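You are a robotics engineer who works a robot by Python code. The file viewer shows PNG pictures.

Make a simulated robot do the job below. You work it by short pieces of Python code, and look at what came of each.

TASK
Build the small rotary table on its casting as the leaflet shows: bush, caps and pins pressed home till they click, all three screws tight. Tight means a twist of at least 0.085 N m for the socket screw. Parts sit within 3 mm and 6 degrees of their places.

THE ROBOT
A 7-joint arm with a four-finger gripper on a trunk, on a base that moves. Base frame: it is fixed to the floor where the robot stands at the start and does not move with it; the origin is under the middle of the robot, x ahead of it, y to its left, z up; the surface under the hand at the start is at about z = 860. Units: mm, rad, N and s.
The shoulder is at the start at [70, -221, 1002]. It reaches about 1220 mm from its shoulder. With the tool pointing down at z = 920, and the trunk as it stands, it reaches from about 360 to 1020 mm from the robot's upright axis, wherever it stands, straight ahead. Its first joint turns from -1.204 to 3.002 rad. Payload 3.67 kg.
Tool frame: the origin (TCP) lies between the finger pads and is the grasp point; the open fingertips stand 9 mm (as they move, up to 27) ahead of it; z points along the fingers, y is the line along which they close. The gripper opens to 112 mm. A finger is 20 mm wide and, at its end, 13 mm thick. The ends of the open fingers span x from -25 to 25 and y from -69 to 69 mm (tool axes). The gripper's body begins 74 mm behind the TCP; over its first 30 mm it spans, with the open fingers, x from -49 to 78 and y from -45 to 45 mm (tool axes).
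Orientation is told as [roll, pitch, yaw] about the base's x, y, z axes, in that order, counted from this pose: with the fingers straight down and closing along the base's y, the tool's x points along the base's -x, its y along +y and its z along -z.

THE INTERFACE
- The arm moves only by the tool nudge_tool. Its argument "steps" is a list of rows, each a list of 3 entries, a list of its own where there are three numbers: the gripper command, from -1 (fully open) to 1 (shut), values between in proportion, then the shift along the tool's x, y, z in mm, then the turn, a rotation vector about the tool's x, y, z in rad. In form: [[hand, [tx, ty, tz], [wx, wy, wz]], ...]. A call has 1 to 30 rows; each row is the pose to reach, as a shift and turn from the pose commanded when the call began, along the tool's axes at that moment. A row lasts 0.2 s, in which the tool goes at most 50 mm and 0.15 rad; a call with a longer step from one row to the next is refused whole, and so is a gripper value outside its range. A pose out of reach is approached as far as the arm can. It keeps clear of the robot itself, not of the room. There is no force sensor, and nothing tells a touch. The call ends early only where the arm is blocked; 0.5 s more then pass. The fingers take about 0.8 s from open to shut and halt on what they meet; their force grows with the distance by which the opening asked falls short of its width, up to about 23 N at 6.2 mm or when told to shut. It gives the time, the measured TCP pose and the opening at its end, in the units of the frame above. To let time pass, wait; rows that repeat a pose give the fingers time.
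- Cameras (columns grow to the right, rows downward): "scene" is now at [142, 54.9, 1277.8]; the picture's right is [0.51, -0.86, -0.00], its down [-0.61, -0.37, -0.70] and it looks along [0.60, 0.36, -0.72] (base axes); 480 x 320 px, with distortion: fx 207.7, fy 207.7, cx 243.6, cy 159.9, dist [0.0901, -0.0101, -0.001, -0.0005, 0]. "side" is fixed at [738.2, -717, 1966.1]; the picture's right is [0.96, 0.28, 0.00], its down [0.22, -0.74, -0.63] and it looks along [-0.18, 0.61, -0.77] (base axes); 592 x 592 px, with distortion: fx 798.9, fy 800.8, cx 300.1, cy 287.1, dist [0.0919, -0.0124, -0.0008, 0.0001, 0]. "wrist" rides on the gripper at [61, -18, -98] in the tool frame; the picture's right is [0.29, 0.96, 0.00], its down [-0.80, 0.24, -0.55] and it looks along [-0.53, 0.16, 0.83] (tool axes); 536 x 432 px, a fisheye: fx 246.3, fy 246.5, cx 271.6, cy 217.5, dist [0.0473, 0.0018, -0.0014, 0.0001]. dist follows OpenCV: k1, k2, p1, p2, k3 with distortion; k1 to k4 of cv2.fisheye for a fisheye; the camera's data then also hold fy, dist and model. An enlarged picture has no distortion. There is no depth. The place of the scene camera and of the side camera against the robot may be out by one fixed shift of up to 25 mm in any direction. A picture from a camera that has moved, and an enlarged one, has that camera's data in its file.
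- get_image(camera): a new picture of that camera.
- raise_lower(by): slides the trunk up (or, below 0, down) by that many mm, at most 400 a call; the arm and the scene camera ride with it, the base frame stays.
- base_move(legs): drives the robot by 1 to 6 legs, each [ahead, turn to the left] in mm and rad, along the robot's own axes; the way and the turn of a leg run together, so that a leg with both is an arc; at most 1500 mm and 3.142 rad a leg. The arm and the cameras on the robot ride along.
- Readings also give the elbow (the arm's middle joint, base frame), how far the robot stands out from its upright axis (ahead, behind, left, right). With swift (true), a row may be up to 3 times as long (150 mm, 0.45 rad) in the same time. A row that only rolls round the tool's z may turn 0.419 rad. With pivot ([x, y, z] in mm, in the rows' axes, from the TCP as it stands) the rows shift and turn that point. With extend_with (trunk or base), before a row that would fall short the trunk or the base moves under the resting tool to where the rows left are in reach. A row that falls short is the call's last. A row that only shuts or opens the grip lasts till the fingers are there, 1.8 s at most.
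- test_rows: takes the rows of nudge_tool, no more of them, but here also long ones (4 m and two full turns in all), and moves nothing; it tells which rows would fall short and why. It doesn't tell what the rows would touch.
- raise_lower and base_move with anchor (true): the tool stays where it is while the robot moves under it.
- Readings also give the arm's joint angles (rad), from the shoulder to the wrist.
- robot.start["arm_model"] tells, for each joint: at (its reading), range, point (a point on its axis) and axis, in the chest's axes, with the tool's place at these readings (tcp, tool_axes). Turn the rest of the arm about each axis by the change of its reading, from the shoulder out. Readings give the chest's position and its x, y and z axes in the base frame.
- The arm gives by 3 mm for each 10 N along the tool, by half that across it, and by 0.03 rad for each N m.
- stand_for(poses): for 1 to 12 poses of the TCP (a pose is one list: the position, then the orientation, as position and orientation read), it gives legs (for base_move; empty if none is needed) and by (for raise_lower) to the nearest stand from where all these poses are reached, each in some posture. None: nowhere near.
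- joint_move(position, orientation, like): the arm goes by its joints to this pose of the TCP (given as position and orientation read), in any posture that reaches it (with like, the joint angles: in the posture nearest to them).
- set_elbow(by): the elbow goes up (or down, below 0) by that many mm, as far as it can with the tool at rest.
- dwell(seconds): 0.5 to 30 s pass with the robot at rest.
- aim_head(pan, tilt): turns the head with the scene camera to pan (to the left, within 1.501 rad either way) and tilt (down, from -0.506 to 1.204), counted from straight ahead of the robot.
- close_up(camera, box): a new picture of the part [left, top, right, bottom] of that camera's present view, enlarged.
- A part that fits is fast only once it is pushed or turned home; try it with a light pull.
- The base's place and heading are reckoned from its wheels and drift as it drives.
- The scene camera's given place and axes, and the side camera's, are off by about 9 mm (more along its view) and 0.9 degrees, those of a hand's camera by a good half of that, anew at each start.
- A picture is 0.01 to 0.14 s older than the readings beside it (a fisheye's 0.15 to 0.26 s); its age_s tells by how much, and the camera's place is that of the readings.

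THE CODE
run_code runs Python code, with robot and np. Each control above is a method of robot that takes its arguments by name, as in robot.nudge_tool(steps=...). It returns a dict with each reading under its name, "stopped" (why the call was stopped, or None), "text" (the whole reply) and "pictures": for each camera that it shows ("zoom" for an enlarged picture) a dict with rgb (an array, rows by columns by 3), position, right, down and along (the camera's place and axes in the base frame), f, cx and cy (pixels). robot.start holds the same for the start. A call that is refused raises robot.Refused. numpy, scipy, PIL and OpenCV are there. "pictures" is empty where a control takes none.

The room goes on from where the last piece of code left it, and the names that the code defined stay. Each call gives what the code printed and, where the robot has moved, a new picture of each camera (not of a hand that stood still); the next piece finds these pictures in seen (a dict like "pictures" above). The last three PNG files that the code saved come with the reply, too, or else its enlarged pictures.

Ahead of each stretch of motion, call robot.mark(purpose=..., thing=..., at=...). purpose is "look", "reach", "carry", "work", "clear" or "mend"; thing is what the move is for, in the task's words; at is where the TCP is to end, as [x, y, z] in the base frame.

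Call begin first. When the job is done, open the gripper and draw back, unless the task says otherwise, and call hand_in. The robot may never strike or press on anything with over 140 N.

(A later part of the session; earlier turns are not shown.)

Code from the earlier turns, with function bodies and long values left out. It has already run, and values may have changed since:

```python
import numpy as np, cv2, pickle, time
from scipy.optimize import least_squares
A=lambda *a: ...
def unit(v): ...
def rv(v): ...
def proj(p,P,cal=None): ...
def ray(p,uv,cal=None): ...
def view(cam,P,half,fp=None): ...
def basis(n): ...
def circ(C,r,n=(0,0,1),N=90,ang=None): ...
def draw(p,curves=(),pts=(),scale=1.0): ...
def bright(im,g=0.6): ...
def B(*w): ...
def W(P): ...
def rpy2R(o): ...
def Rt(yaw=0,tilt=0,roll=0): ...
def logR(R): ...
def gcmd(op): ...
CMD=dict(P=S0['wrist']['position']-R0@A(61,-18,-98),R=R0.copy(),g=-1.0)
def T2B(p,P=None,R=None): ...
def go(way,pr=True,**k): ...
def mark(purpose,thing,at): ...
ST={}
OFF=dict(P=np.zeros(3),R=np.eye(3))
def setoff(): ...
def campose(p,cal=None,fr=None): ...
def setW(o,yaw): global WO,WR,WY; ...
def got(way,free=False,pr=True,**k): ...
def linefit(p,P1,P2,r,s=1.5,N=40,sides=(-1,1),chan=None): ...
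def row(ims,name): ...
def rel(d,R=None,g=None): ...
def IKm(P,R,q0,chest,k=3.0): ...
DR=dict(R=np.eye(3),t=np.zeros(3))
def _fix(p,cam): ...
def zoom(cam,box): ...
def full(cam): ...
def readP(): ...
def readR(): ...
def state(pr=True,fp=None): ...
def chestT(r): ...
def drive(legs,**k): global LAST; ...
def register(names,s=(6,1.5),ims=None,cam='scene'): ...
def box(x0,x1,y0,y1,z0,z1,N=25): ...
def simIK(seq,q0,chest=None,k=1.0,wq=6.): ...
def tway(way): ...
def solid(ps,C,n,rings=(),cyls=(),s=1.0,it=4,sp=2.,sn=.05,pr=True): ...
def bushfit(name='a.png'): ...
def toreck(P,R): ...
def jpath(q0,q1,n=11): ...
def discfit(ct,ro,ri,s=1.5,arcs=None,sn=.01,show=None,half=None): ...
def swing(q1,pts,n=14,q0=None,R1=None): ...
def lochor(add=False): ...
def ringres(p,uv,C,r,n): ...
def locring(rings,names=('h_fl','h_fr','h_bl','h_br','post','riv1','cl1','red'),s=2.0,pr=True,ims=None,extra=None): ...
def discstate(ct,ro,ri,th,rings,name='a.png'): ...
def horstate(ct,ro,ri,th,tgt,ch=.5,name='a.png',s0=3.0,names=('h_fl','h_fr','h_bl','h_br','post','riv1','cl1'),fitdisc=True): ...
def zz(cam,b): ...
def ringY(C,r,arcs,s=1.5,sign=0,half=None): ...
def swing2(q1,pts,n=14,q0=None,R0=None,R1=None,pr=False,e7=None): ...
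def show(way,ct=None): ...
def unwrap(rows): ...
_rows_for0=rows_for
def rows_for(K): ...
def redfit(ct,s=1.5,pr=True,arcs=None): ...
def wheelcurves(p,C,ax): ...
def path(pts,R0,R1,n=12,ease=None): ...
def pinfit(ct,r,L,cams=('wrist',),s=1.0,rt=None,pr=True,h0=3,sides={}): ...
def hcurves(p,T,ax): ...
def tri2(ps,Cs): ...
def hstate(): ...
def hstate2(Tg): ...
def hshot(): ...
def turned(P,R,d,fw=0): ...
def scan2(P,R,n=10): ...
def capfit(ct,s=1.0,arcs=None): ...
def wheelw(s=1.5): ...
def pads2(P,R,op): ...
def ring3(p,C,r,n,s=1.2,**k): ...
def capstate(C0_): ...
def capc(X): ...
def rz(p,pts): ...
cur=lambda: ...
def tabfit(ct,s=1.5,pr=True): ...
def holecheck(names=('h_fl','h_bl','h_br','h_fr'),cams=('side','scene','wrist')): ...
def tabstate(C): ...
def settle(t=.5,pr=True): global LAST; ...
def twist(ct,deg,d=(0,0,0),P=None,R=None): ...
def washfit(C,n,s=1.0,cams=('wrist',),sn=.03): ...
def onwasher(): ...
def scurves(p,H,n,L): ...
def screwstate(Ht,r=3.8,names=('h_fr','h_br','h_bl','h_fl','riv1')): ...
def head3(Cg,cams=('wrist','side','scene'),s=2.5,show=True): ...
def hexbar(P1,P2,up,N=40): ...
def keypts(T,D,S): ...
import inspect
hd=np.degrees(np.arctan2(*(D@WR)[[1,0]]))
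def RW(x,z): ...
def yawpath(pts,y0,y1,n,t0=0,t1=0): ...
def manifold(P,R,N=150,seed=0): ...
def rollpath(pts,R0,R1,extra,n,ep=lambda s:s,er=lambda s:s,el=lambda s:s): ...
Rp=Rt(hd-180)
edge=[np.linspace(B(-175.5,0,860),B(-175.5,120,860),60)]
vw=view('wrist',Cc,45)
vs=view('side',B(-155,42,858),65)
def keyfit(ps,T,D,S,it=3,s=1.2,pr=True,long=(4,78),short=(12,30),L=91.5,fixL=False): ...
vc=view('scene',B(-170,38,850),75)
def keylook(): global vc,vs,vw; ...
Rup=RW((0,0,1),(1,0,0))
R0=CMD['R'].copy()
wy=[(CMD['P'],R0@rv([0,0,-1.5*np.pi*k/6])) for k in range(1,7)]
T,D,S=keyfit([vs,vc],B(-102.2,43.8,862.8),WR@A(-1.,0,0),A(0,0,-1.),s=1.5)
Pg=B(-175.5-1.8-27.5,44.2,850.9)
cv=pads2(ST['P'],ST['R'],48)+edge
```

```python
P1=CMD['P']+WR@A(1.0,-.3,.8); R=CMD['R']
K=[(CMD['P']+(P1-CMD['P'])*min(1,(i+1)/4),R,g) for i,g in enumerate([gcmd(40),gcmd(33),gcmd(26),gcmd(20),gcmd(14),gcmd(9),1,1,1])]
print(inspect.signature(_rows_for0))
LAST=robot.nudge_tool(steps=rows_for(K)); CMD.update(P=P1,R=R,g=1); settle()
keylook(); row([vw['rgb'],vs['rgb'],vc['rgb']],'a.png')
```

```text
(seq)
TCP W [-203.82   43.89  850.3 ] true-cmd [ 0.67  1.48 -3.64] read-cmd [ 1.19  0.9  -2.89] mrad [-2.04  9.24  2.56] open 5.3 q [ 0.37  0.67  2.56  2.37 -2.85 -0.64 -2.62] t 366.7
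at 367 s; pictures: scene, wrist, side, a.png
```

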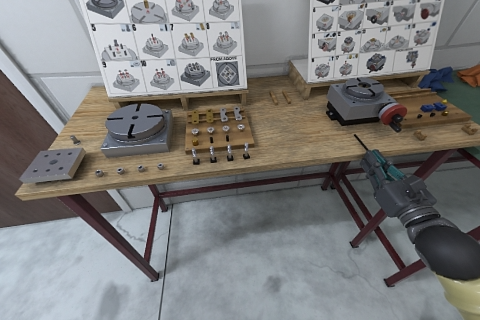

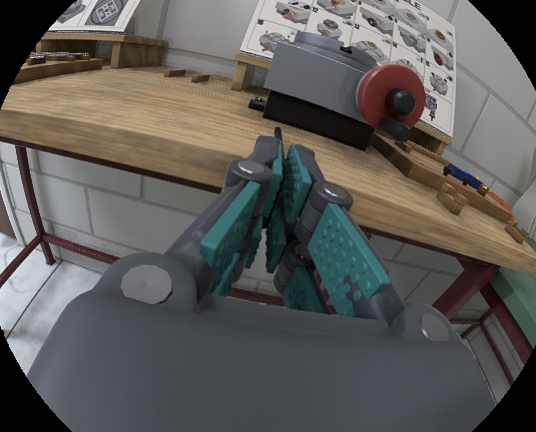

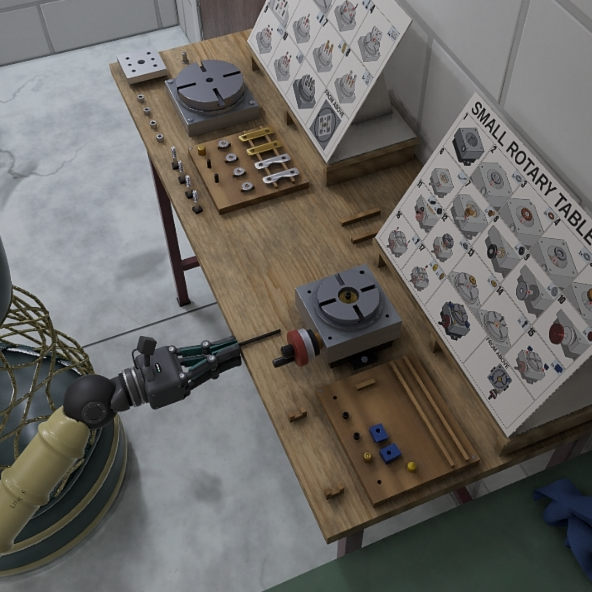

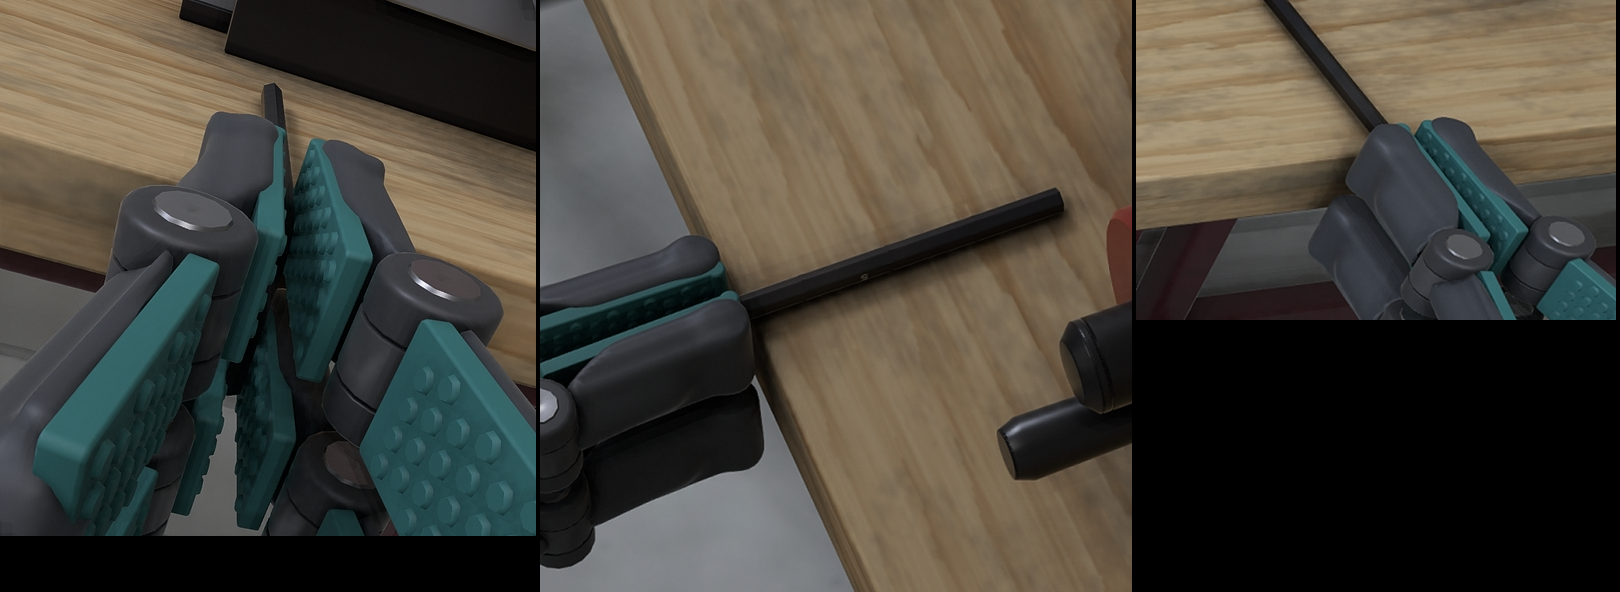

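```python
kt=A(12.5,0,102.)
def keyway(tips,R0,R1,n,ease=None):
    return [(P-R@kt,R) for P,R in path(tips,R0,R1,n,ease)]
t0=CMD['P']+CMD['R']@kt
Rk=Rt(180)
tips=[t0,t0+WR@A(-4,0,25),B(-112,42,935),B(-95,36,975),B(-50,18,992),B(0,0,985),B(0,0,972)+A(0,0,2.4)]
wy=keyway(tips,CMD['R'],Rk,20,ease=lambda s:np.interp(s,[0,.1,.85,1],[0,0,1,1]))
show(wy,kt); print(tway(wy))
wy2=[(B(0,0,960)-Rt(y)@kt,Rt(y)) for y in range(200,-161,-30)]
print(tway(wy[::2]+wy2))
```

```text
[-206.   42.  865.] [ 1.   -0.01  0.01] tip [-180.   42.  865.] box [-296.   43.  815.] cam [-295.   61.  949.] [-104.   42.  879.]
[-208.   42.  876.] [ 1.   -0.01  0.01] tip [-182.   42.  877.] box [-298.   43.  827.] cam [-297.   61.  961.] [-106.   42.  890.]
[-210.   55.  900.] [ 0.99 -0.13 -0.11] tip [-184.   51.  897.] box [-304.   64.  861.] cam [-284.   87.  993.] [-108.   42.  901.]
[-208.   67.  923.] [ 0.94 -0.25 -0.22] tip [-184.   60.  917.] box [-305.   87.  895.] cam [-266.  112. 1022.] [-109.   42.  912.]
[-204.   80.  944.] [ 0.87 -0.38 -0.32] tip [-181.   70.  936.] box [-300.  110.  927.] cam [-244.  135. 1048.] [-111.   42.  924.]
[-197.   92.  965.] [ 0.77 -0.49 -0.4 ] tip [-177.   79.  954.] box [-290.  133.  958.] cam [-217.  155. 1069.] [-112.   42.  935.]
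[-182.  101.  982.] [ 0.66 -0.6  -0.46] tip [-165.   86.  970.] box [-270.  154.  984.] cam [-181.  170. 1085.] [-108.   40.  945.]
[-165.  110.  998.] [ 0.52 -0.69 -0.51] tip [-151.   92.  985.] box [-245.  173. 1008.] cam [-143.  181. 1097.] [-103.   39.  956.]
[-146.  116. 1012.] [ 0.37 -0.77 -0.53] tip [-136.   97.  998.] box [-216.  189. 1028.] cam [-103.  188. 1103.] [-99.  37. 966.]
[-125.  121. 1023.] [ 0.2  -0.82 -0.53] tip [-119.  100. 1009.] box [-183.  203. 1043.] cam [ -63.  191. 1105.] [-94.  35. 976.]
[ -98.  122. 1025.] [ 0.04 -0.86 -0.51] tip [ -97.  100. 1012.] box [-143.  211. 1049.] cam [ -19.  186. 1096.] [-84.  31. 979.]
[ -71.  121. 1026.] [-0.13 -0.88 -0.47] tip [ -75.   98. 1014.] box [-103.  215. 1050.] cam [  22.  177. 1084.] [-74.  27. 983.]
[ -45.  117. 1025.] [-0.29 -0.87 -0.4 ] tip [ -53.   95. 1014.] box [ -62.  216. 1047.] cam [  61.  163. 1068.] [-64.  23. 987.]
[ -20.  112. 1021.] [-0.44 -0.84 -0.32] tip [ -31.   90. 1013.] box [ -22.  212. 1041.] cam [  96.  146. 1049.] [-54.  19. 991.]
[   5.  104. 1013.] [-0.57 -0.79 -0.23] tip [ -10.   83. 1007.] box [  17.  204. 1027.] cam [ 126.  124. 1025.] [-43.  16. 991.]
[  28.   94. 1001.] [-0.68 -0.72 -0.12] tip [ 10.  75. 998.] box [  54.  193. 1009.] cam [151. 100. 998.] [-33.  12. 990.]
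[ 49.  82. 988.] [-0.77 -0.64 -0.  ] tip [ 29.  66. 988.] box [ 87. 177. 988.] cam [171.  73. 970.] [-22.   8. 988.]
[ 59.  79. 987.] [-0.77 -0.64 -0.  ] tip [ 39.  62. 987.] box [ 98. 174. 987.] cam [181.  69. 969.] [-11.   4. 987.]
[ 70.  75. 985.] [-0.77 -0.64 -0.  ] tip [ 50.  58. 985.] box [108. 170. 985.] cam [192.  65. 967.] [ -1.   0. 985.]
[ 71.  74. 974.] [-0.77 -0.64 -0.  ] tip [ 51.  58. 974.] box [109. 169. 974.] cam [193.  65. 956.] [ -0.  -0. 974.]
would fall short: row 3, 4, 5, 6, 7, 8, 14, 15, 16, 17, 18, 19, 20 (row 3: joint 3, 5 at its end (1 is at the shoulder); short by 6.0 mm and 0.052 rad; no clear posture reaches the last pose from here; with extend_with the robot looks for a place from which the rows are in reach)
would fall short: row 2, 3, 4, 5, 6, 7, 8, 9, 10, 11, 12, 13, 14, 15, 16, 17, 18, 19, 20, 23 (row 2: joint 3, 5 at its end (1 is at the shoulder); short by 8.0 mm and 0.052 rad; no clear posture reaches the last pose from here; it does with the tool turned by [0.524, 0.087, 0.0] rad about the base axes; with extend_with the robot looks for a place from which the rows are in reach)
at 367 s; pictures: scene, wrist, side
```

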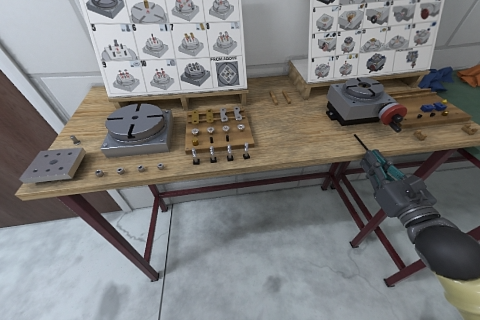

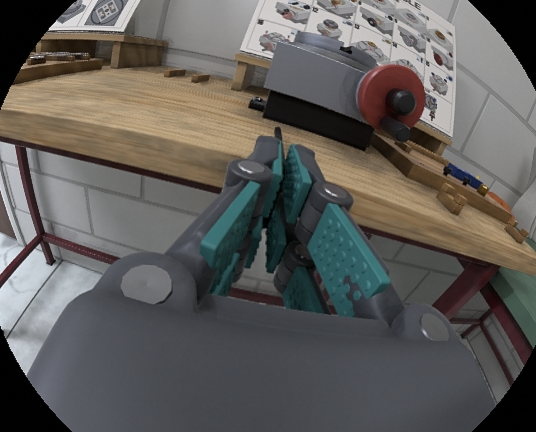

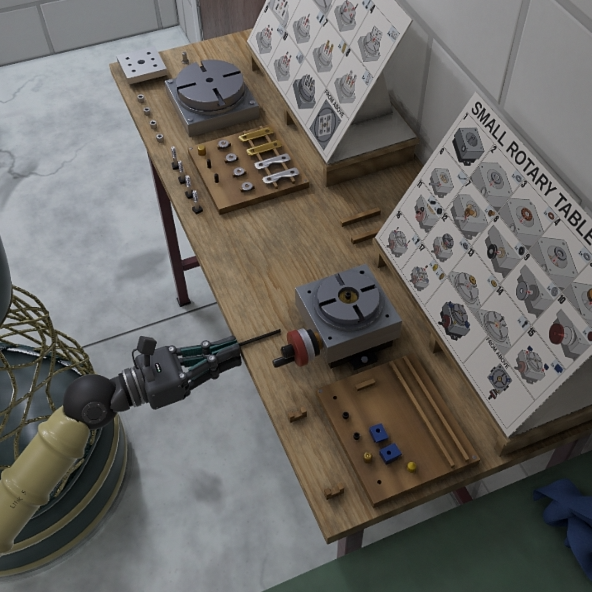

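```python
import types,dis
mine=set('T D S R R0 K P0 P1 q0 q1 M o m a b c v w1 w2 w3 pts edge ims hd Pp Pe Pc Pg S1 S2 Es cv vw vs vc ps pc pw m1 m2 Rp Rz kt t0 tips wy wy2 offL Yg f az y1 i k q e way Rup Redge RW Ppre Cc Rk'.split())
def gl(co):
    s={i.argval for i in dis.get_instructions(co) if i.opname=='LOAD_GLOBAL'}
    for c in co.co_consts:
        if isinstance(c,types.CodeType): s|=gl(c)
    return s
for n_,f_ in list(globals().items()):
    if isinstance(f_,types.FunctionType) and f_.__globals__ is globals():
        x=gl(f_.__code__)&mine
        if x: print(n_,x)
dis.dis(Rt)
```

```text
rpy2R {'R0'}
R2rpy {'R0'}
Rt {'R0'}
keyway {'kt'}
  5           RESUME                   0

  7           LOAD_GLOBAL              0 (WR)
              LOAD_GLOBAL              3 (rv + NULL)
              LOAD_CONST               1 (0)
              LOAD_CONST               1 (0)
              LOAD_GLOBAL              4 (np)
              LOAD_ATTR                7 (radians + NULL|self)
              LOAD_FAST                0 (yaw)
              CALL                     1
              BUILD_LIST               3
              CALL                     1
              BINARY_OP                4 (@)
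              LOAD_GLOBAL              3 (rv + NULL)
              LOAD_CONST               1 (0)
              LOAD_GLOBAL              4 (np)
              LOAD_ATTR                7 (radians + NULL|self)
              LOAD_FAST                1 (tilt)
              CALL                     1
              UNARY_NEGATIVE
              LOAD_CONST               1 (0)
              BUILD_LIST               3
              CALL                     1
              BINARY_OP                4 (@)
              LOAD_GLOBAL              8 (R0)
              BINARY_OP                4 (@)
              LOAD_GLOBAL              3 (rv + NULL)
              LOAD_CONST               1 (0)
              LOAD_CONST               1 (0)
              LOAD_GLOBAL              4 (np)
              LOAD_ATTR                7 (radians + NULL|self)
              LOAD_FAST                2 (roll)
              CALL                     1
              BUILD_LIST               3
              CALL                     1
              BINARY_OP                4 (@)
              RETURN_VALUE
at 367 s; pictures: none, as the robot has not moved
```

```python
R0=np.diag([-1.,1,-1]); print(abs(Rt(hd-180)-Rp).max()); state()
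print(np.degrees(logR((DR['R']@rpy2R(LAST['orientation'])).T@CMD['R'])))
Rk=Rt(180)
wy=keyway(tips,CMD['R'],Rk,20,ease=lambda s:np.interp(s,[0,.1,.85,1],[0,0,1,1]))
show(wy,kt); print(tway(wy))
wy2=[(B(0,0,960)-Rt(y)@kt,Rt(y)) for y in range(200,-161,-30)]
print(tway(wy[::2]+wy2))
```

```text
0.0
TCP W [-203.82   43.89  850.3 ] true-cmd [ 0.67  1.48 -3.64] read-cmd [ 1.19  0.9  -2.89] mrad [-2.04  9.24  2.56] open 5.3 q [ 0.37  0.67  2.56  2.37 -2.85 -0.64 -2.62] t 366.7
[-0.26  0.48  0.16]
[-206.   42.  865.] [ 1.   -0.01  0.01] tip [-180.   42.  865.] box [-296.   43.  815.] cam [-295.   61.  949.] [-104.   42.  879.]
[-208.   42.  876.] [ 1.   -0.01  0.01] tip [-182.   42.  877.] box [-298.   43.  827.] cam [-297.   61.  961.] [-106.   42.  890.]
[-210.   42.  899.] [ 1.   -0.01 -0.1 ] tip [-185.   42.  896.] box [-305.   43.  858.] cam [-290.   61.  992.] [-108.   42.  901.]
[-212.   42.  921.] [ 0.98 -0.01 -0.2 ] tip [-186.   42.  915.] box [-310.   43.  891.] cam [-281.   61. 1021.] [-109.   42.  912.]
[-212.   42.  943.] [ 0.95 -0.01 -0.3 ] tip [-187.   42.  935.] box [-312.   43.  923.] cam [-270.   61. 1050.] [-111.   42.  924.]
[-210.   42.  964.] [ 0.92 -0.   -0.4 ] tip [-187.   42.  954.] box [-313.   43.  956.] cam [-257.   61. 1078.] [-112.   42.  935.]
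[-202.   41.  985.] [ 0.87 -0.   -0.49] tip [-180.   41.  972.] box [-305.   41.  987.] cam [-237.   59. 1102.] [-108.   40.  945.]
[-193.   39. 1005.] [ 0.81 -0.   -0.58] tip [-172.   39.  990.] box [-295.   40. 1018.] cam [-215.   58. 1125.] [-103.   39.  956.]
[-183.   38. 1025.] [ 0.75 -0.   -0.67] tip [-164.   38. 1007.] box [-283.   38. 1048.] cam [-192.   56. 1147.] [-99.  37. 966.]
[-171.   36. 1043.] [ 0.67 -0.   -0.74] tip [-154.   36. 1023.] box [-268.   36. 1076.] cam [-168.   54. 1165.] [-94.  35. 976.]
[-154.   32. 1054.] [ 0.59 -0.   -0.81] tip [-139.   32. 1033.] box [-247.   32. 1098.] cam [-137.   50. 1175.] [-84.  31. 979.]
[-136.   28. 1065.] [ 0.5  -0.   -0.86] tip [-123.   28. 1043.] box [-223.   28. 1118.] cam [-106.   46. 1184.] [-74.  27. 983.]
[-117.   24. 1075.] [ 0.41 -0.   -0.91] tip [-106.   24. 1051.] box [-198.   24. 1137.] cam [ -75.   42. 1190.] [-64.  23. 987.]
[ -97.   20. 1084.] [ 0.31 -0.   -0.95] tip [ -89.   20. 1059.] box [-172.   20. 1154.] cam [ -44.   38. 1194.] [-54.  19. 991.]
[ -77.   16. 1088.] [ 0.21 -0.   -0.98] tip [ -71.   16. 1063.] box [-144.   16. 1166.] cam [ -12.   34. 1192.] [-43.  16. 991.]
[ -56.   12. 1090.] [ 0.11 -0.   -0.99] tip [ -53.   12. 1064.] box [-114.   12. 1174.] cam [  20.   30. 1186.] [-33.  12. 990.]
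[ -34.    8. 1090.] [-0. -0. -1.] tip [ -34.    8. 1064.] box [ -83.    8. 1180.] cam [  51.   26. 1178.] [-22.   8. 988.]
[ -24.    4. 1089.] [-0. -0. -1.] tip [ -24.    4. 1063.] box [ -73.    4. 1179.] cam [  61.   22. 1177.] [-11.   4. 987.]
[ -13.    0. 1087.] [-0. -0. -1.] tip [ -13.    0. 1061.] box [ -62.    0. 1177.] cam [  72.   18. 1175.] [ -1.   0. 985.]
[ -13.    0. 1076.] [-0. -0. -1.] tip [ -13.    0. 1050.] box [ -62.    0. 1166.] cam [  73.   18. 1164.] [  0.   0. 974.]
every row is in reach
would fall short: row 11 (row 11: joint 6, 7 at its end (1 is at the shoulder); short by 10.0 mm and 0.14 rad; another posture of the arm reaches the last pose; with extend_with the robot looks for a place from which the rows are in reach)
at 367 s; pictures: scene, wrist, side
```

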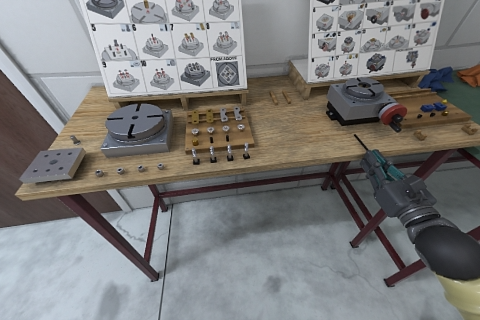

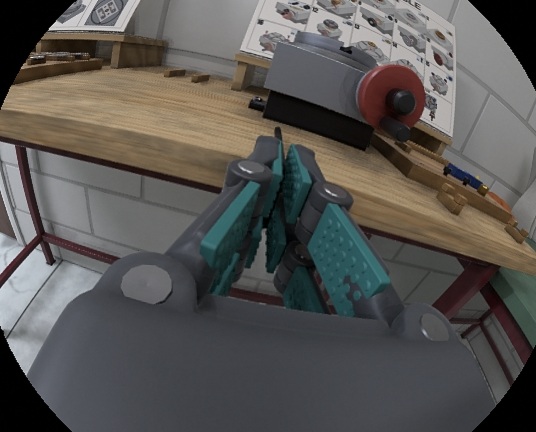

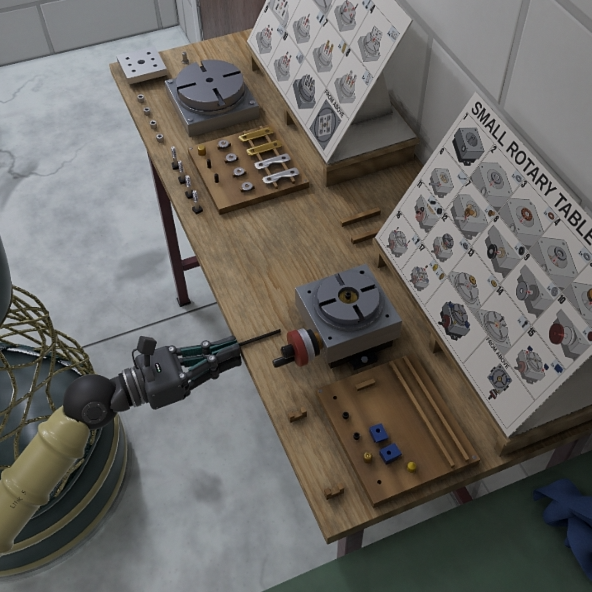

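```python
def rect(p,C,half,res=.025,n=None):
    "rectified top view about C (world), W axes: up=+X, left=+Y"
    N=int(2*half/res); g=(np.arange(N)-(N-1)/2)*res
    X,Y=np.meshgrid(-g,-g,indexing='ij'); Pw=C+X[...,None]*WR[:,0]+Y[...,None]*WR[:,1]
    uv=proj(p,Pw.reshape(-1,3)).reshape(N,N,2).astype(np.float32)
    return cv2.remap(p['rgb'],uv[...,0],uv[...,1],cv2.INTER_CUBIC)
def stretch(im,lo_=1,hi_=99):
    g=im.astype(float); a_,b_=np.percentile(g,[lo_,hi_]); return (np.clip((g-a_)/(b_-a_),0,1)**.7*255).astype(np.uint8)
Hc=B(0,0,960.6)
vs=view('side',Hc,15); vc=view('scene',Hc,15)
row([stretch(rect(vs,Hc,8)),stretch(rect(vc,Hc,8)),bright(vs['rgb'],2)],'a.png')
```

```text
at 367 s; pictures: a.png
```

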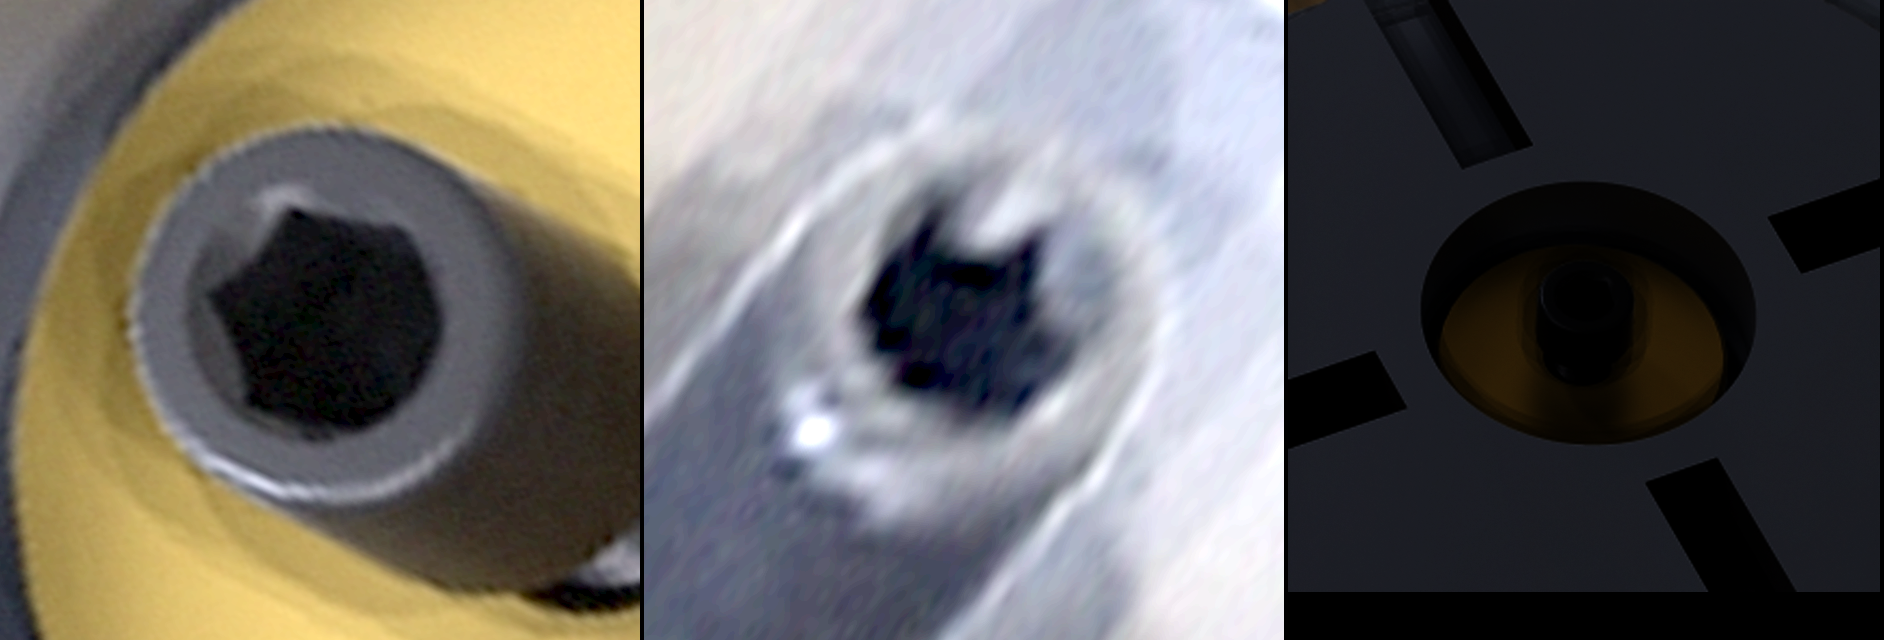

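```python
Rk=Rt(138.5)
tips=[t0,t0+WR@A(-4,0,25),B(-112,42,935),B(-95,36,975),B(-50,18,992),B(0,0,985),B(-.8,-.4,972.4)]
wy=keyway(tips,CMD['R'],Rk,24,ease=lambda s:np.interp(s,[0,.1,.85,1],[0,0,1,1]))
print(tway(wy))
mark('carry','hex key',wy[-1][0])
go(wy,v=18,w=.1); settle()
kt_w=T2B(kt,ST['P'],ST['R']); print(W(kt_w))
vw=view('wrist',(kt_w+Hc)/2,18); vs=view('side',kt_w+A(0,0,25),50); vc=view('scene',kt_w+A(0,0,25),50)
row([bright(vw['rgb'],.7),vs['rgb'],vc['rgb']],'a.png')
```

```text
every row is in reach
TCP W [  -9.39    8.08 1072.14] true-cmd [ 0.77  0.19 -2.26] read-cmd [ 0.95  0.09 -2.64] mrad [-4.01 -0.15 -2.2 ] open 5.3 q [ 1.99  0.25  1.48  1.23 -1.2  -1.72 -2.12] t 372.6
TCP W [  -9.46    8.11 1072.13] true-cmd [ 0.7   0.23 -2.27] read-cmd [ 0.95  0.09 -2.64] mrad [-4.23 -0.23 -2.12] open 5.3 q [ 1.99  0.25  1.48  1.23 -1.2  -1.72 -2.12] t 373.1
[ -0.09  -0.62 970.17]
at 373 s; pictures: scene, wrist, side, a.png
```

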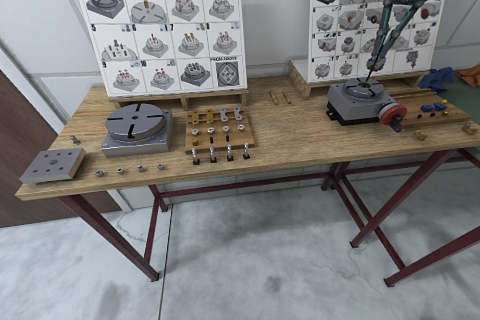

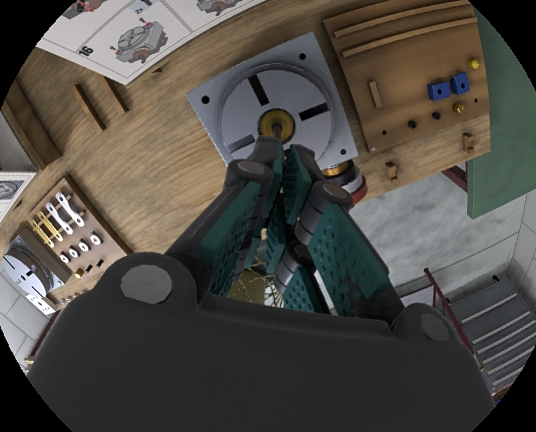

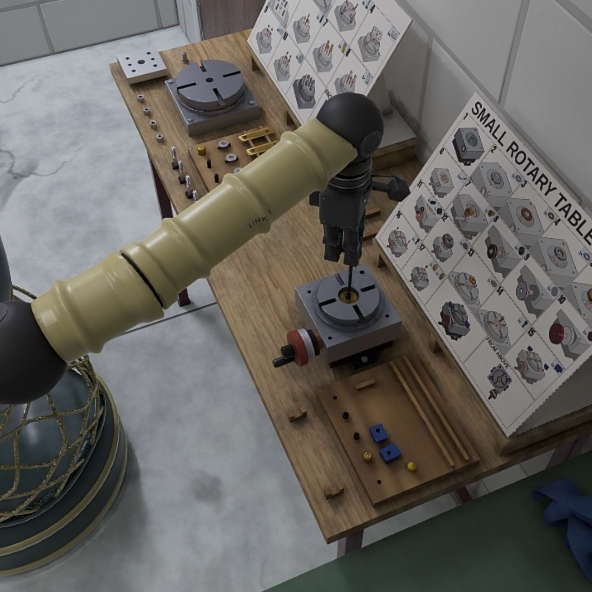

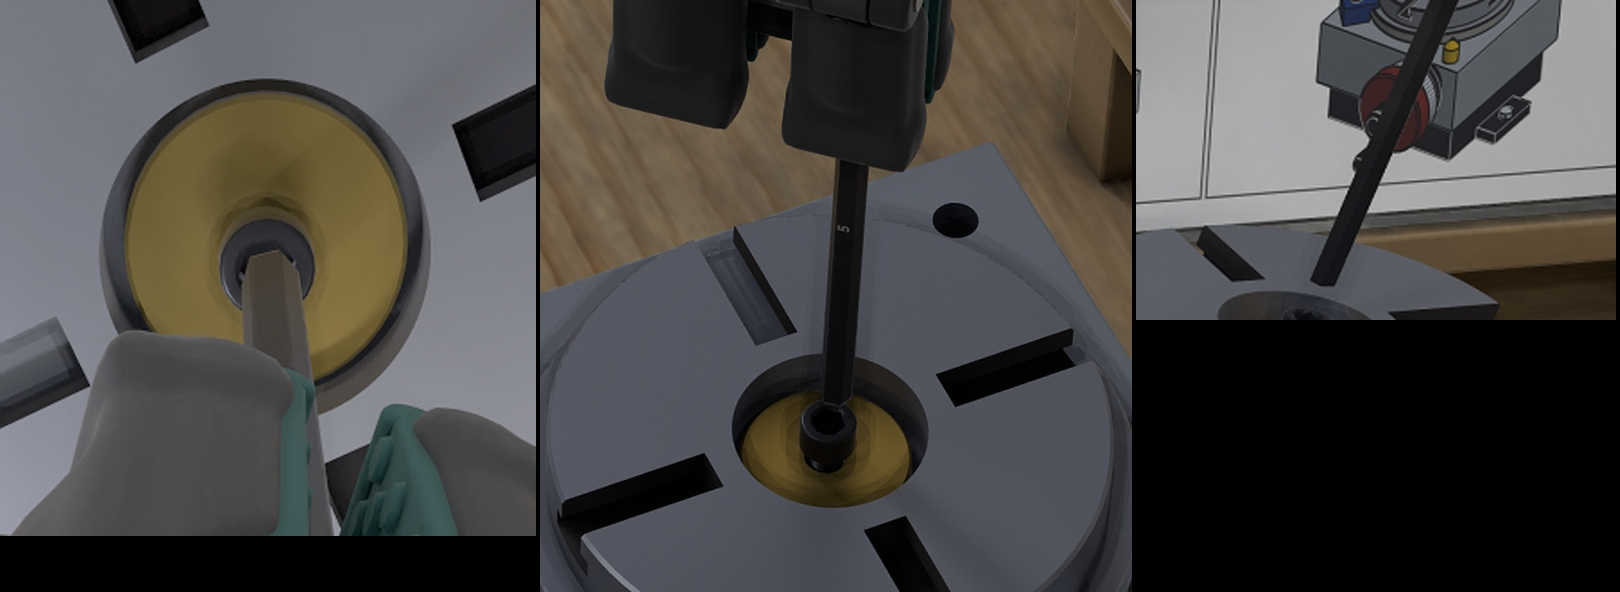

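```python
def barfit(ps,spans,T,D,up,it=3,s=1.2,pr=True,sD=.05):
    T=A(T); D=unit(D)
    for k in range(it):
        E=[(p,linefit(p,T+D*a,T+D*b,2.7,s,N=40)) for p,(a,b) in zip(ps,spans)]
        e1,e2=basis(D)
        def res(x):
            t=T+x[0]*e1+x[1]*e2; m=unit(D+x[2]*e1+x[3]*e2); out=[]
            for p,uv in E:
                if not len(uv): continue
                c,d=ray(p,uv); n=unit(np.cross(d,m)); u=unit(up-m*(m@up)); v=np.cross(m,u)
                h=np.max([abs(n@(np.cos(a)*v+np.sin(a)*u)) for a in np.radians([0,60,120])],0)*2.887
                out.append((abs(n@(t-c))-h)/.12)
            return np.concatenate(out+[x[:2]/3,x[2:]/sD])
        o=least_squares(res,np.zeros(4),loss='cauchy',f_scale=3 if k==0 else 1,x_scale=[1,1,.02,.02]); x=o.x
        T=T+x[0]*e1+x[1]*e2; D=unit(D+x[2]*e1+x[3]*e2); s=max(.5,s*.6)
    if pr: print(' bar tip',W(T),'D mrad',D@WR*1000,'inl %.2f'%np.mean(abs(o.fun)<1.5))
    return T,D
def tipcv(T,D,up,L=50): return hexbar(T,T+D*L,up)
vs=view('side',kt_w+A(0,0,15),36); vc=view('scene',kt_w+A(0,0,15),42)
Tk,Dk=barfit([vs,vc],[(8,45),(2,45)],kt_w,A(0,0,1.),ST['R'][:,1],s=1.8)
cv=tipcv(Tk,Dk,ST['R'][:,1])+[circ(Hc,5,A(0,0,1.),80),circ(Hc,3.2,A(0,0,1.),60)]
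vs2=view('side',Tk+A(0,0,-3),14); vc2=view('scene',Tk+A(0,0,-3),20)
row([draw(dict(vs2,rgb=bright(vs2['rgb'],.6)),cv),draw(vc2,cv,scale=1.6),draw(dict(vw,rgb=bright(vw['rgb'],.7)),cv)],'a.png')
```

```text
bar tip [  0.85  -0.69 970.17] D mrad [  3.34  -3.64 999.99] inl 0.98
at 373 s; pictures: a.png
```

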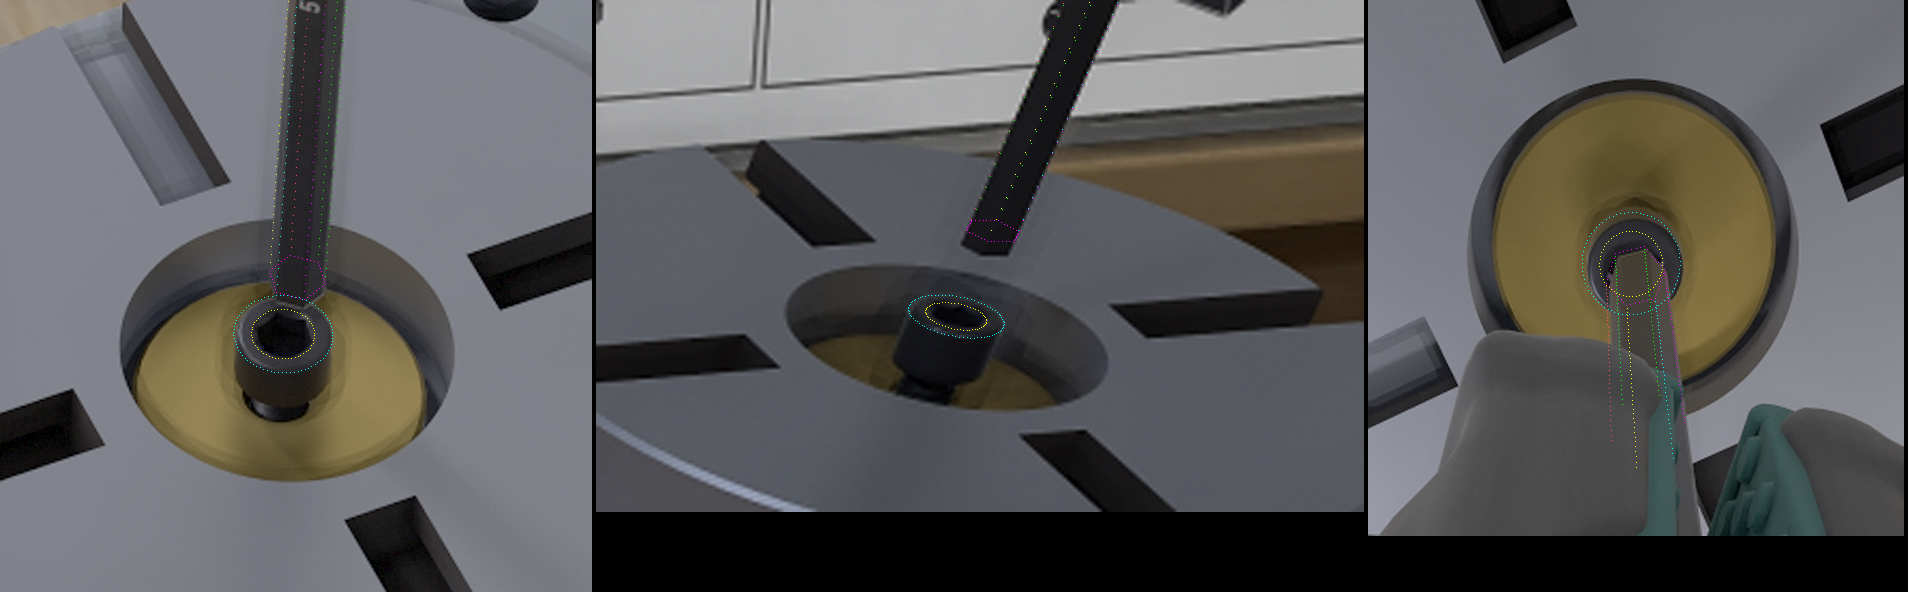

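```python
Tk=Tk-Dk*1.5
kt=ST['R'].T@(Tk-ST['P']); kd=ST['R'].T@Dk; print(kt,kd*1000)
def keystate(Hc,name='a.png',spans=((10,45),(5,45)),ph=True):
    global Tk,Dk,vs2,vc2,vw
    Tn=T2B(kt,ST['P'],ST['R'])
    a_=view('side',Tn+A(0,0,17),34); b_=view('scene',Tn+A(0,0,17),42)
    Tk,Dk=barfit([a_,b_],spans,Tn,ST['R']@kd,ST['R'][:,1],s=1.5)
    print(' model tip',W(Tn),'tip-head',(Tk-Hc)@WR,'kt now',ST['R'].T@(Tk-ST['P']))
    if ph:
        cv=tipcv(Tk,Dk,ST['R'][:,1])+[circ(Hc,5,A(0,0,1.),80),circ(Hc,3.2,A(0,0,1.),60)]
        vs2=view('side',Hc,12); vc2=view('scene',Hc,18); vw=view('wrist',Hc,14)
        row([draw(dict(vs2,rgb=bright(vs2['rgb'],.6)),cv),draw(dict(vc2,rgb=bright(vc2['rgb'],.7)),cv,scale=1.6),bright(vw['rgb'],.7)],name)
Hc=B(.1,-.1,960.6)
d=Hc+A(0,0,1.3)-Tk; d[:2]*=.75; print(d@WR)
mark('work','centre screw',CMD['P']+d)
go([(CMD['P']+d*A(1,1,.5),CMD['R']),(CMD['P']+d,CMD['R'])],v=2.5); settle(); keystate(Hc)
```

```text
[ 13.24  -0.58 103.5 ] [   7.89    3.52 -999.96]
[-0.56  0.44 -6.77]
TCP W [  -8.24    9.6  1065.15] true-cmd [ 2.47  1.28 -2.47] read-cmd [ 0.86  0.58 -1.97] mrad [-3.88 -0.02 -0.63] open 5.3 q [ 1.98  0.25  1.48  1.24 -1.2  -1.71 -2.12] t 374.2
TCP W [  -8.16    9.41 1064.76] true-cmd [ 2.56  1.08 -2.87] read-cmd [ 0.95  0.38 -2.37] mrad [-3.85  0.09 -0.73] open 5.3 q [ 1.98  0.25  1.48  1.24 -1.2  -1.71 -2.12] t 374.7
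 bar tip [  0.89  -0.02 961.29] D mrad [  3.48  -2.   999.99] inl 0.90
 model tip [  2.12   0.66 961.29] tip-head [0.79 0.08 0.69] kt now [ 12.77   0.75 103.5 ]
at 375 s; pictures: scene, wrist, side, a.png
```

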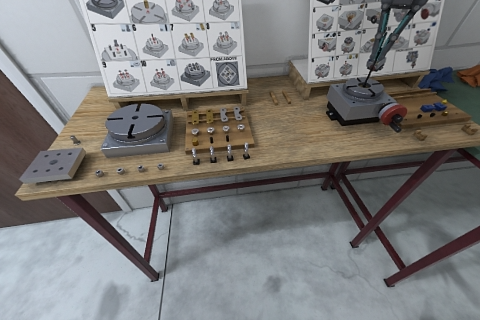

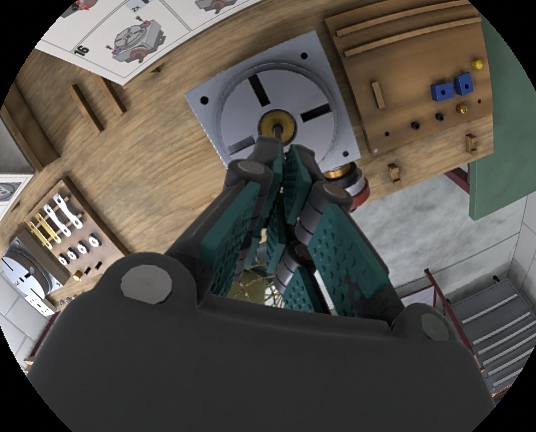

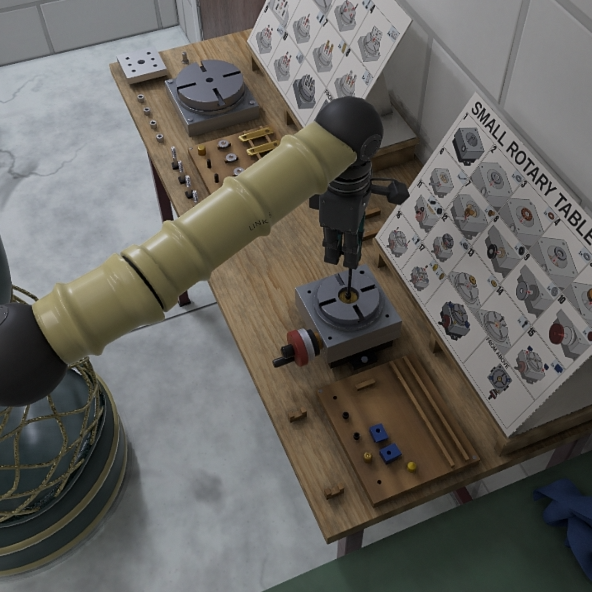

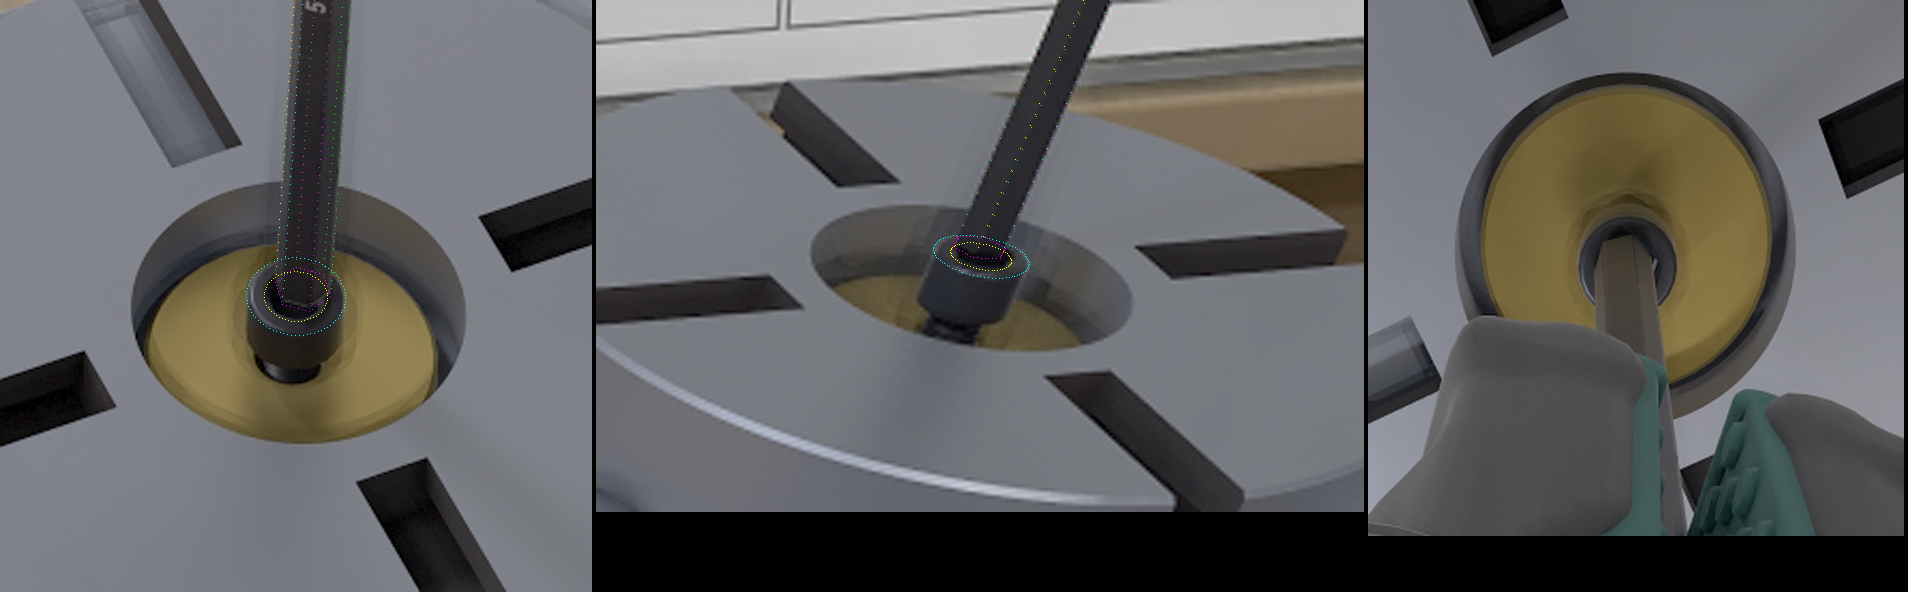

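```python
go([rel([-.6,-.05,0]),rel([-.6,-.05,-1.6])],v=.6); settle(); keystate(Hc)
```

```text
TCP W [ -10.92    7.77 1063.36] true-cmd [ 0.4  -0.5  -2.67] read-cmd [ 2.08  0.76 -3.97] mrad [-3.32  1.52 -2.87] open 5.3 q [ 1.98  0.25  1.48  1.24 -1.2  -1.71 -2.11] t 375.8
TCP W [ -10.92    7.77 1063.36] true-cmd [ 0.4  -0.5  -2.67] read-cmd [ 2.08  0.76 -3.97] mrad [-3.34  1.54 -2.91] open 5.3 q [ 1.98  0.25  1.48  1.24 -1.2  -1.71 -2.11] t 376.3
 bar tip [ -0.22  -0.51 959.87] D mrad [  6.51  -1.5  999.98] inl 0.86
 model tip [ -0.8   -0.95 959.87] tip-head [-0.32 -0.41 -0.73] kt now [ 13.38  -1.29 103.5 ]
at 376 s; pictures: scene, wrist, side, a.png
```

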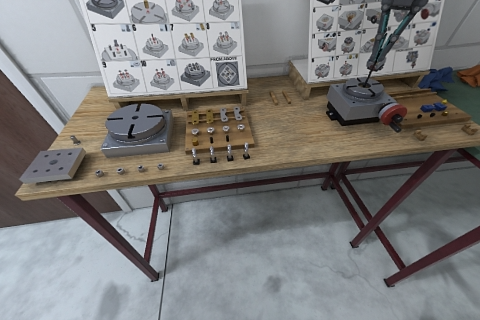

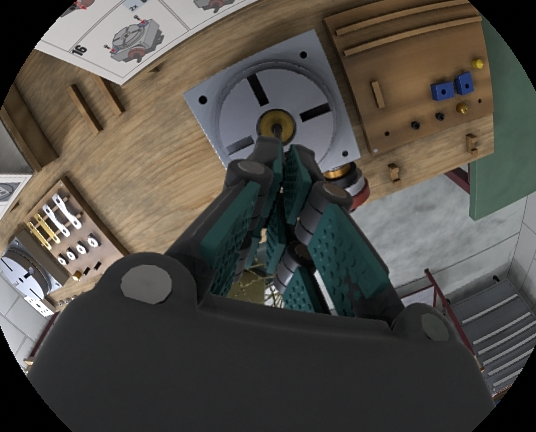

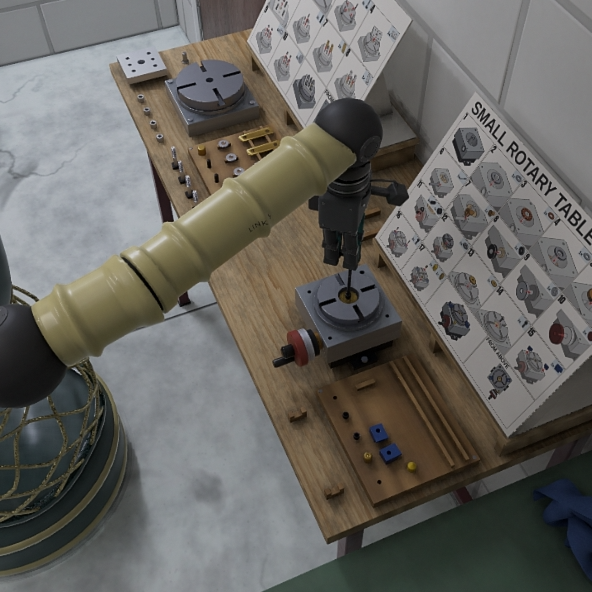

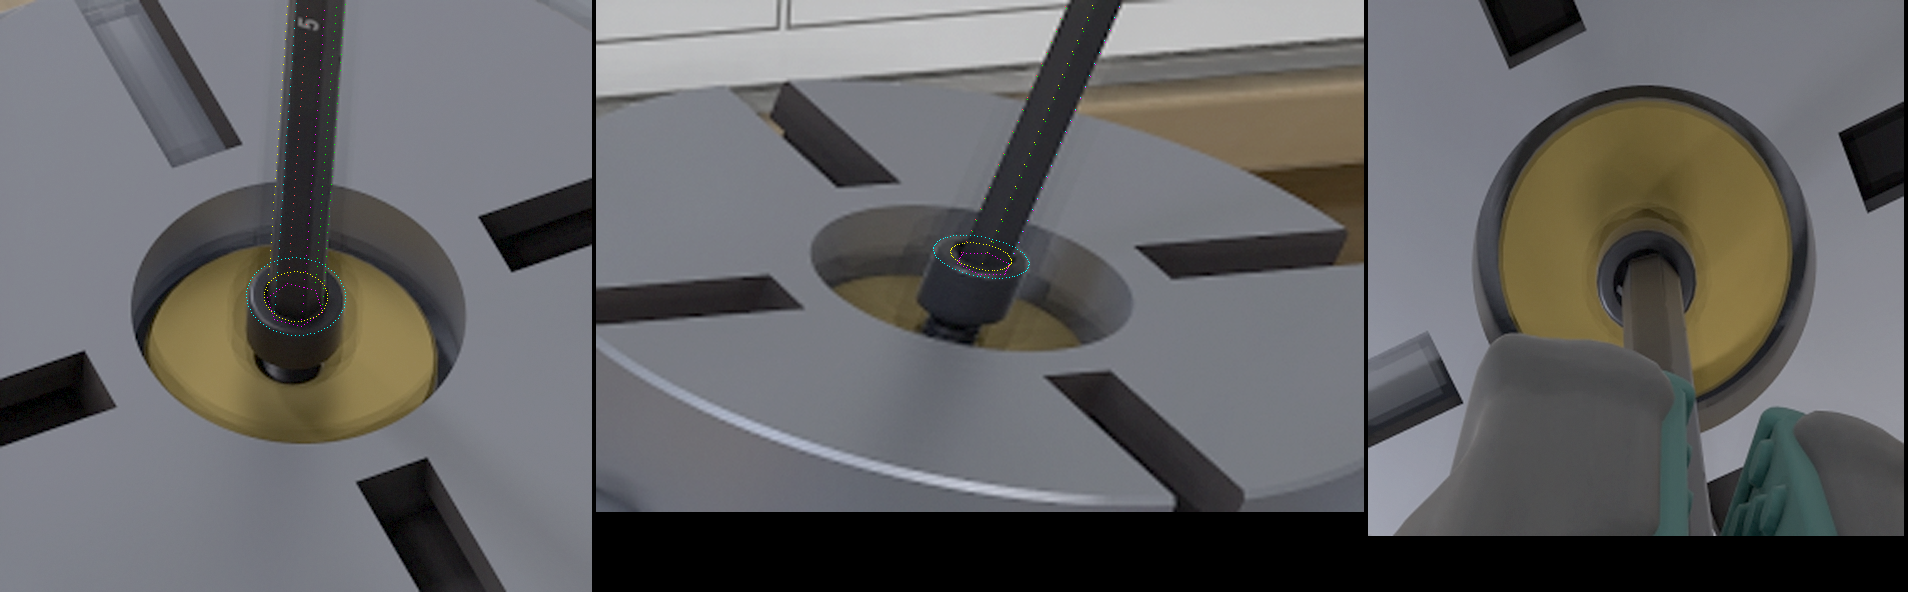

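```python
def five(T,D,up):
    "height of the size mark on the key (side camera)"
    p=view('side',T+D*46,12); g=p['rgb'].astype(float).mean(2); best=None
    for sg in (1,-1):
        c=T+sg*unit(up)*2.5
        if (campose(p)[1]-c)@(sg*up)<0: continue
        hs=np.arange(38,54,.05); uv=proj(p,c+hs[:,None]*D); e=np.cross(D,up)
        val=np.mean([cv2.remap(g.astype(np.float32),*(proj(p,c+e*k+hs[:,None]*D).T.astype(np.float32)[:,None]),cv2.INTER_LINEAR)[0] for k in(-.6,-.3,0,.3,.6)],0)
        val=np.clip(val-np.median(val)-6,0,None)
        if val.sum()>0: best=W(c+D*(val@hs/val.sum()))[2]
    return best
z5a=five(Tk,Dk,ST['R'][:,1]); print(z5a, LAST['position'])
go([rel([.15,.2,-1.2]),rel([.15,.2,-3.2])],v=.7); settle(); keystate(Hc); print(five(Tk,Dk,ST['R'][:,1]),LAST['position'])
```

```text
1007.2427918849841 [581.1, 62.8, 1061.4]
TCP W [  -9.34    8.58 1060.69] true-cmd [ 1.82  0.11 -2.14] read-cmd [ 0.83  0.17 -2.57] mrad [-4.71 -0.82 -1.05] open 5.3 q [ 1.98  0.25  1.47  1.25 -1.2  -1.7  -2.11] t 377.6
TCP W [  -9.27    8.75 1060.66] true-cmd [ 1.9   0.28 -2.17] read-cmd [ 0.88  0.39 -2.57] mrad [-5.14 -1.06 -0.94] open 5.3 q [ 1.98  0.25  1.47  1.25 -1.2  -1.7  -2.11] t 378.1
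 bar tip [ -0.09   0.01 957.22] D mrad [  5.94  -0.44 999.98] inl 0.89
 model tip [  1.13  -0.13 957.22] tip-head [-0.19  0.11 -3.38] kt now [ 12.24   0.12 103.5 ]
1004.2949766837011 [580.4, 62.0, 1059.6]
at 378 s; pictures: scene, wrist, side, a.png
```

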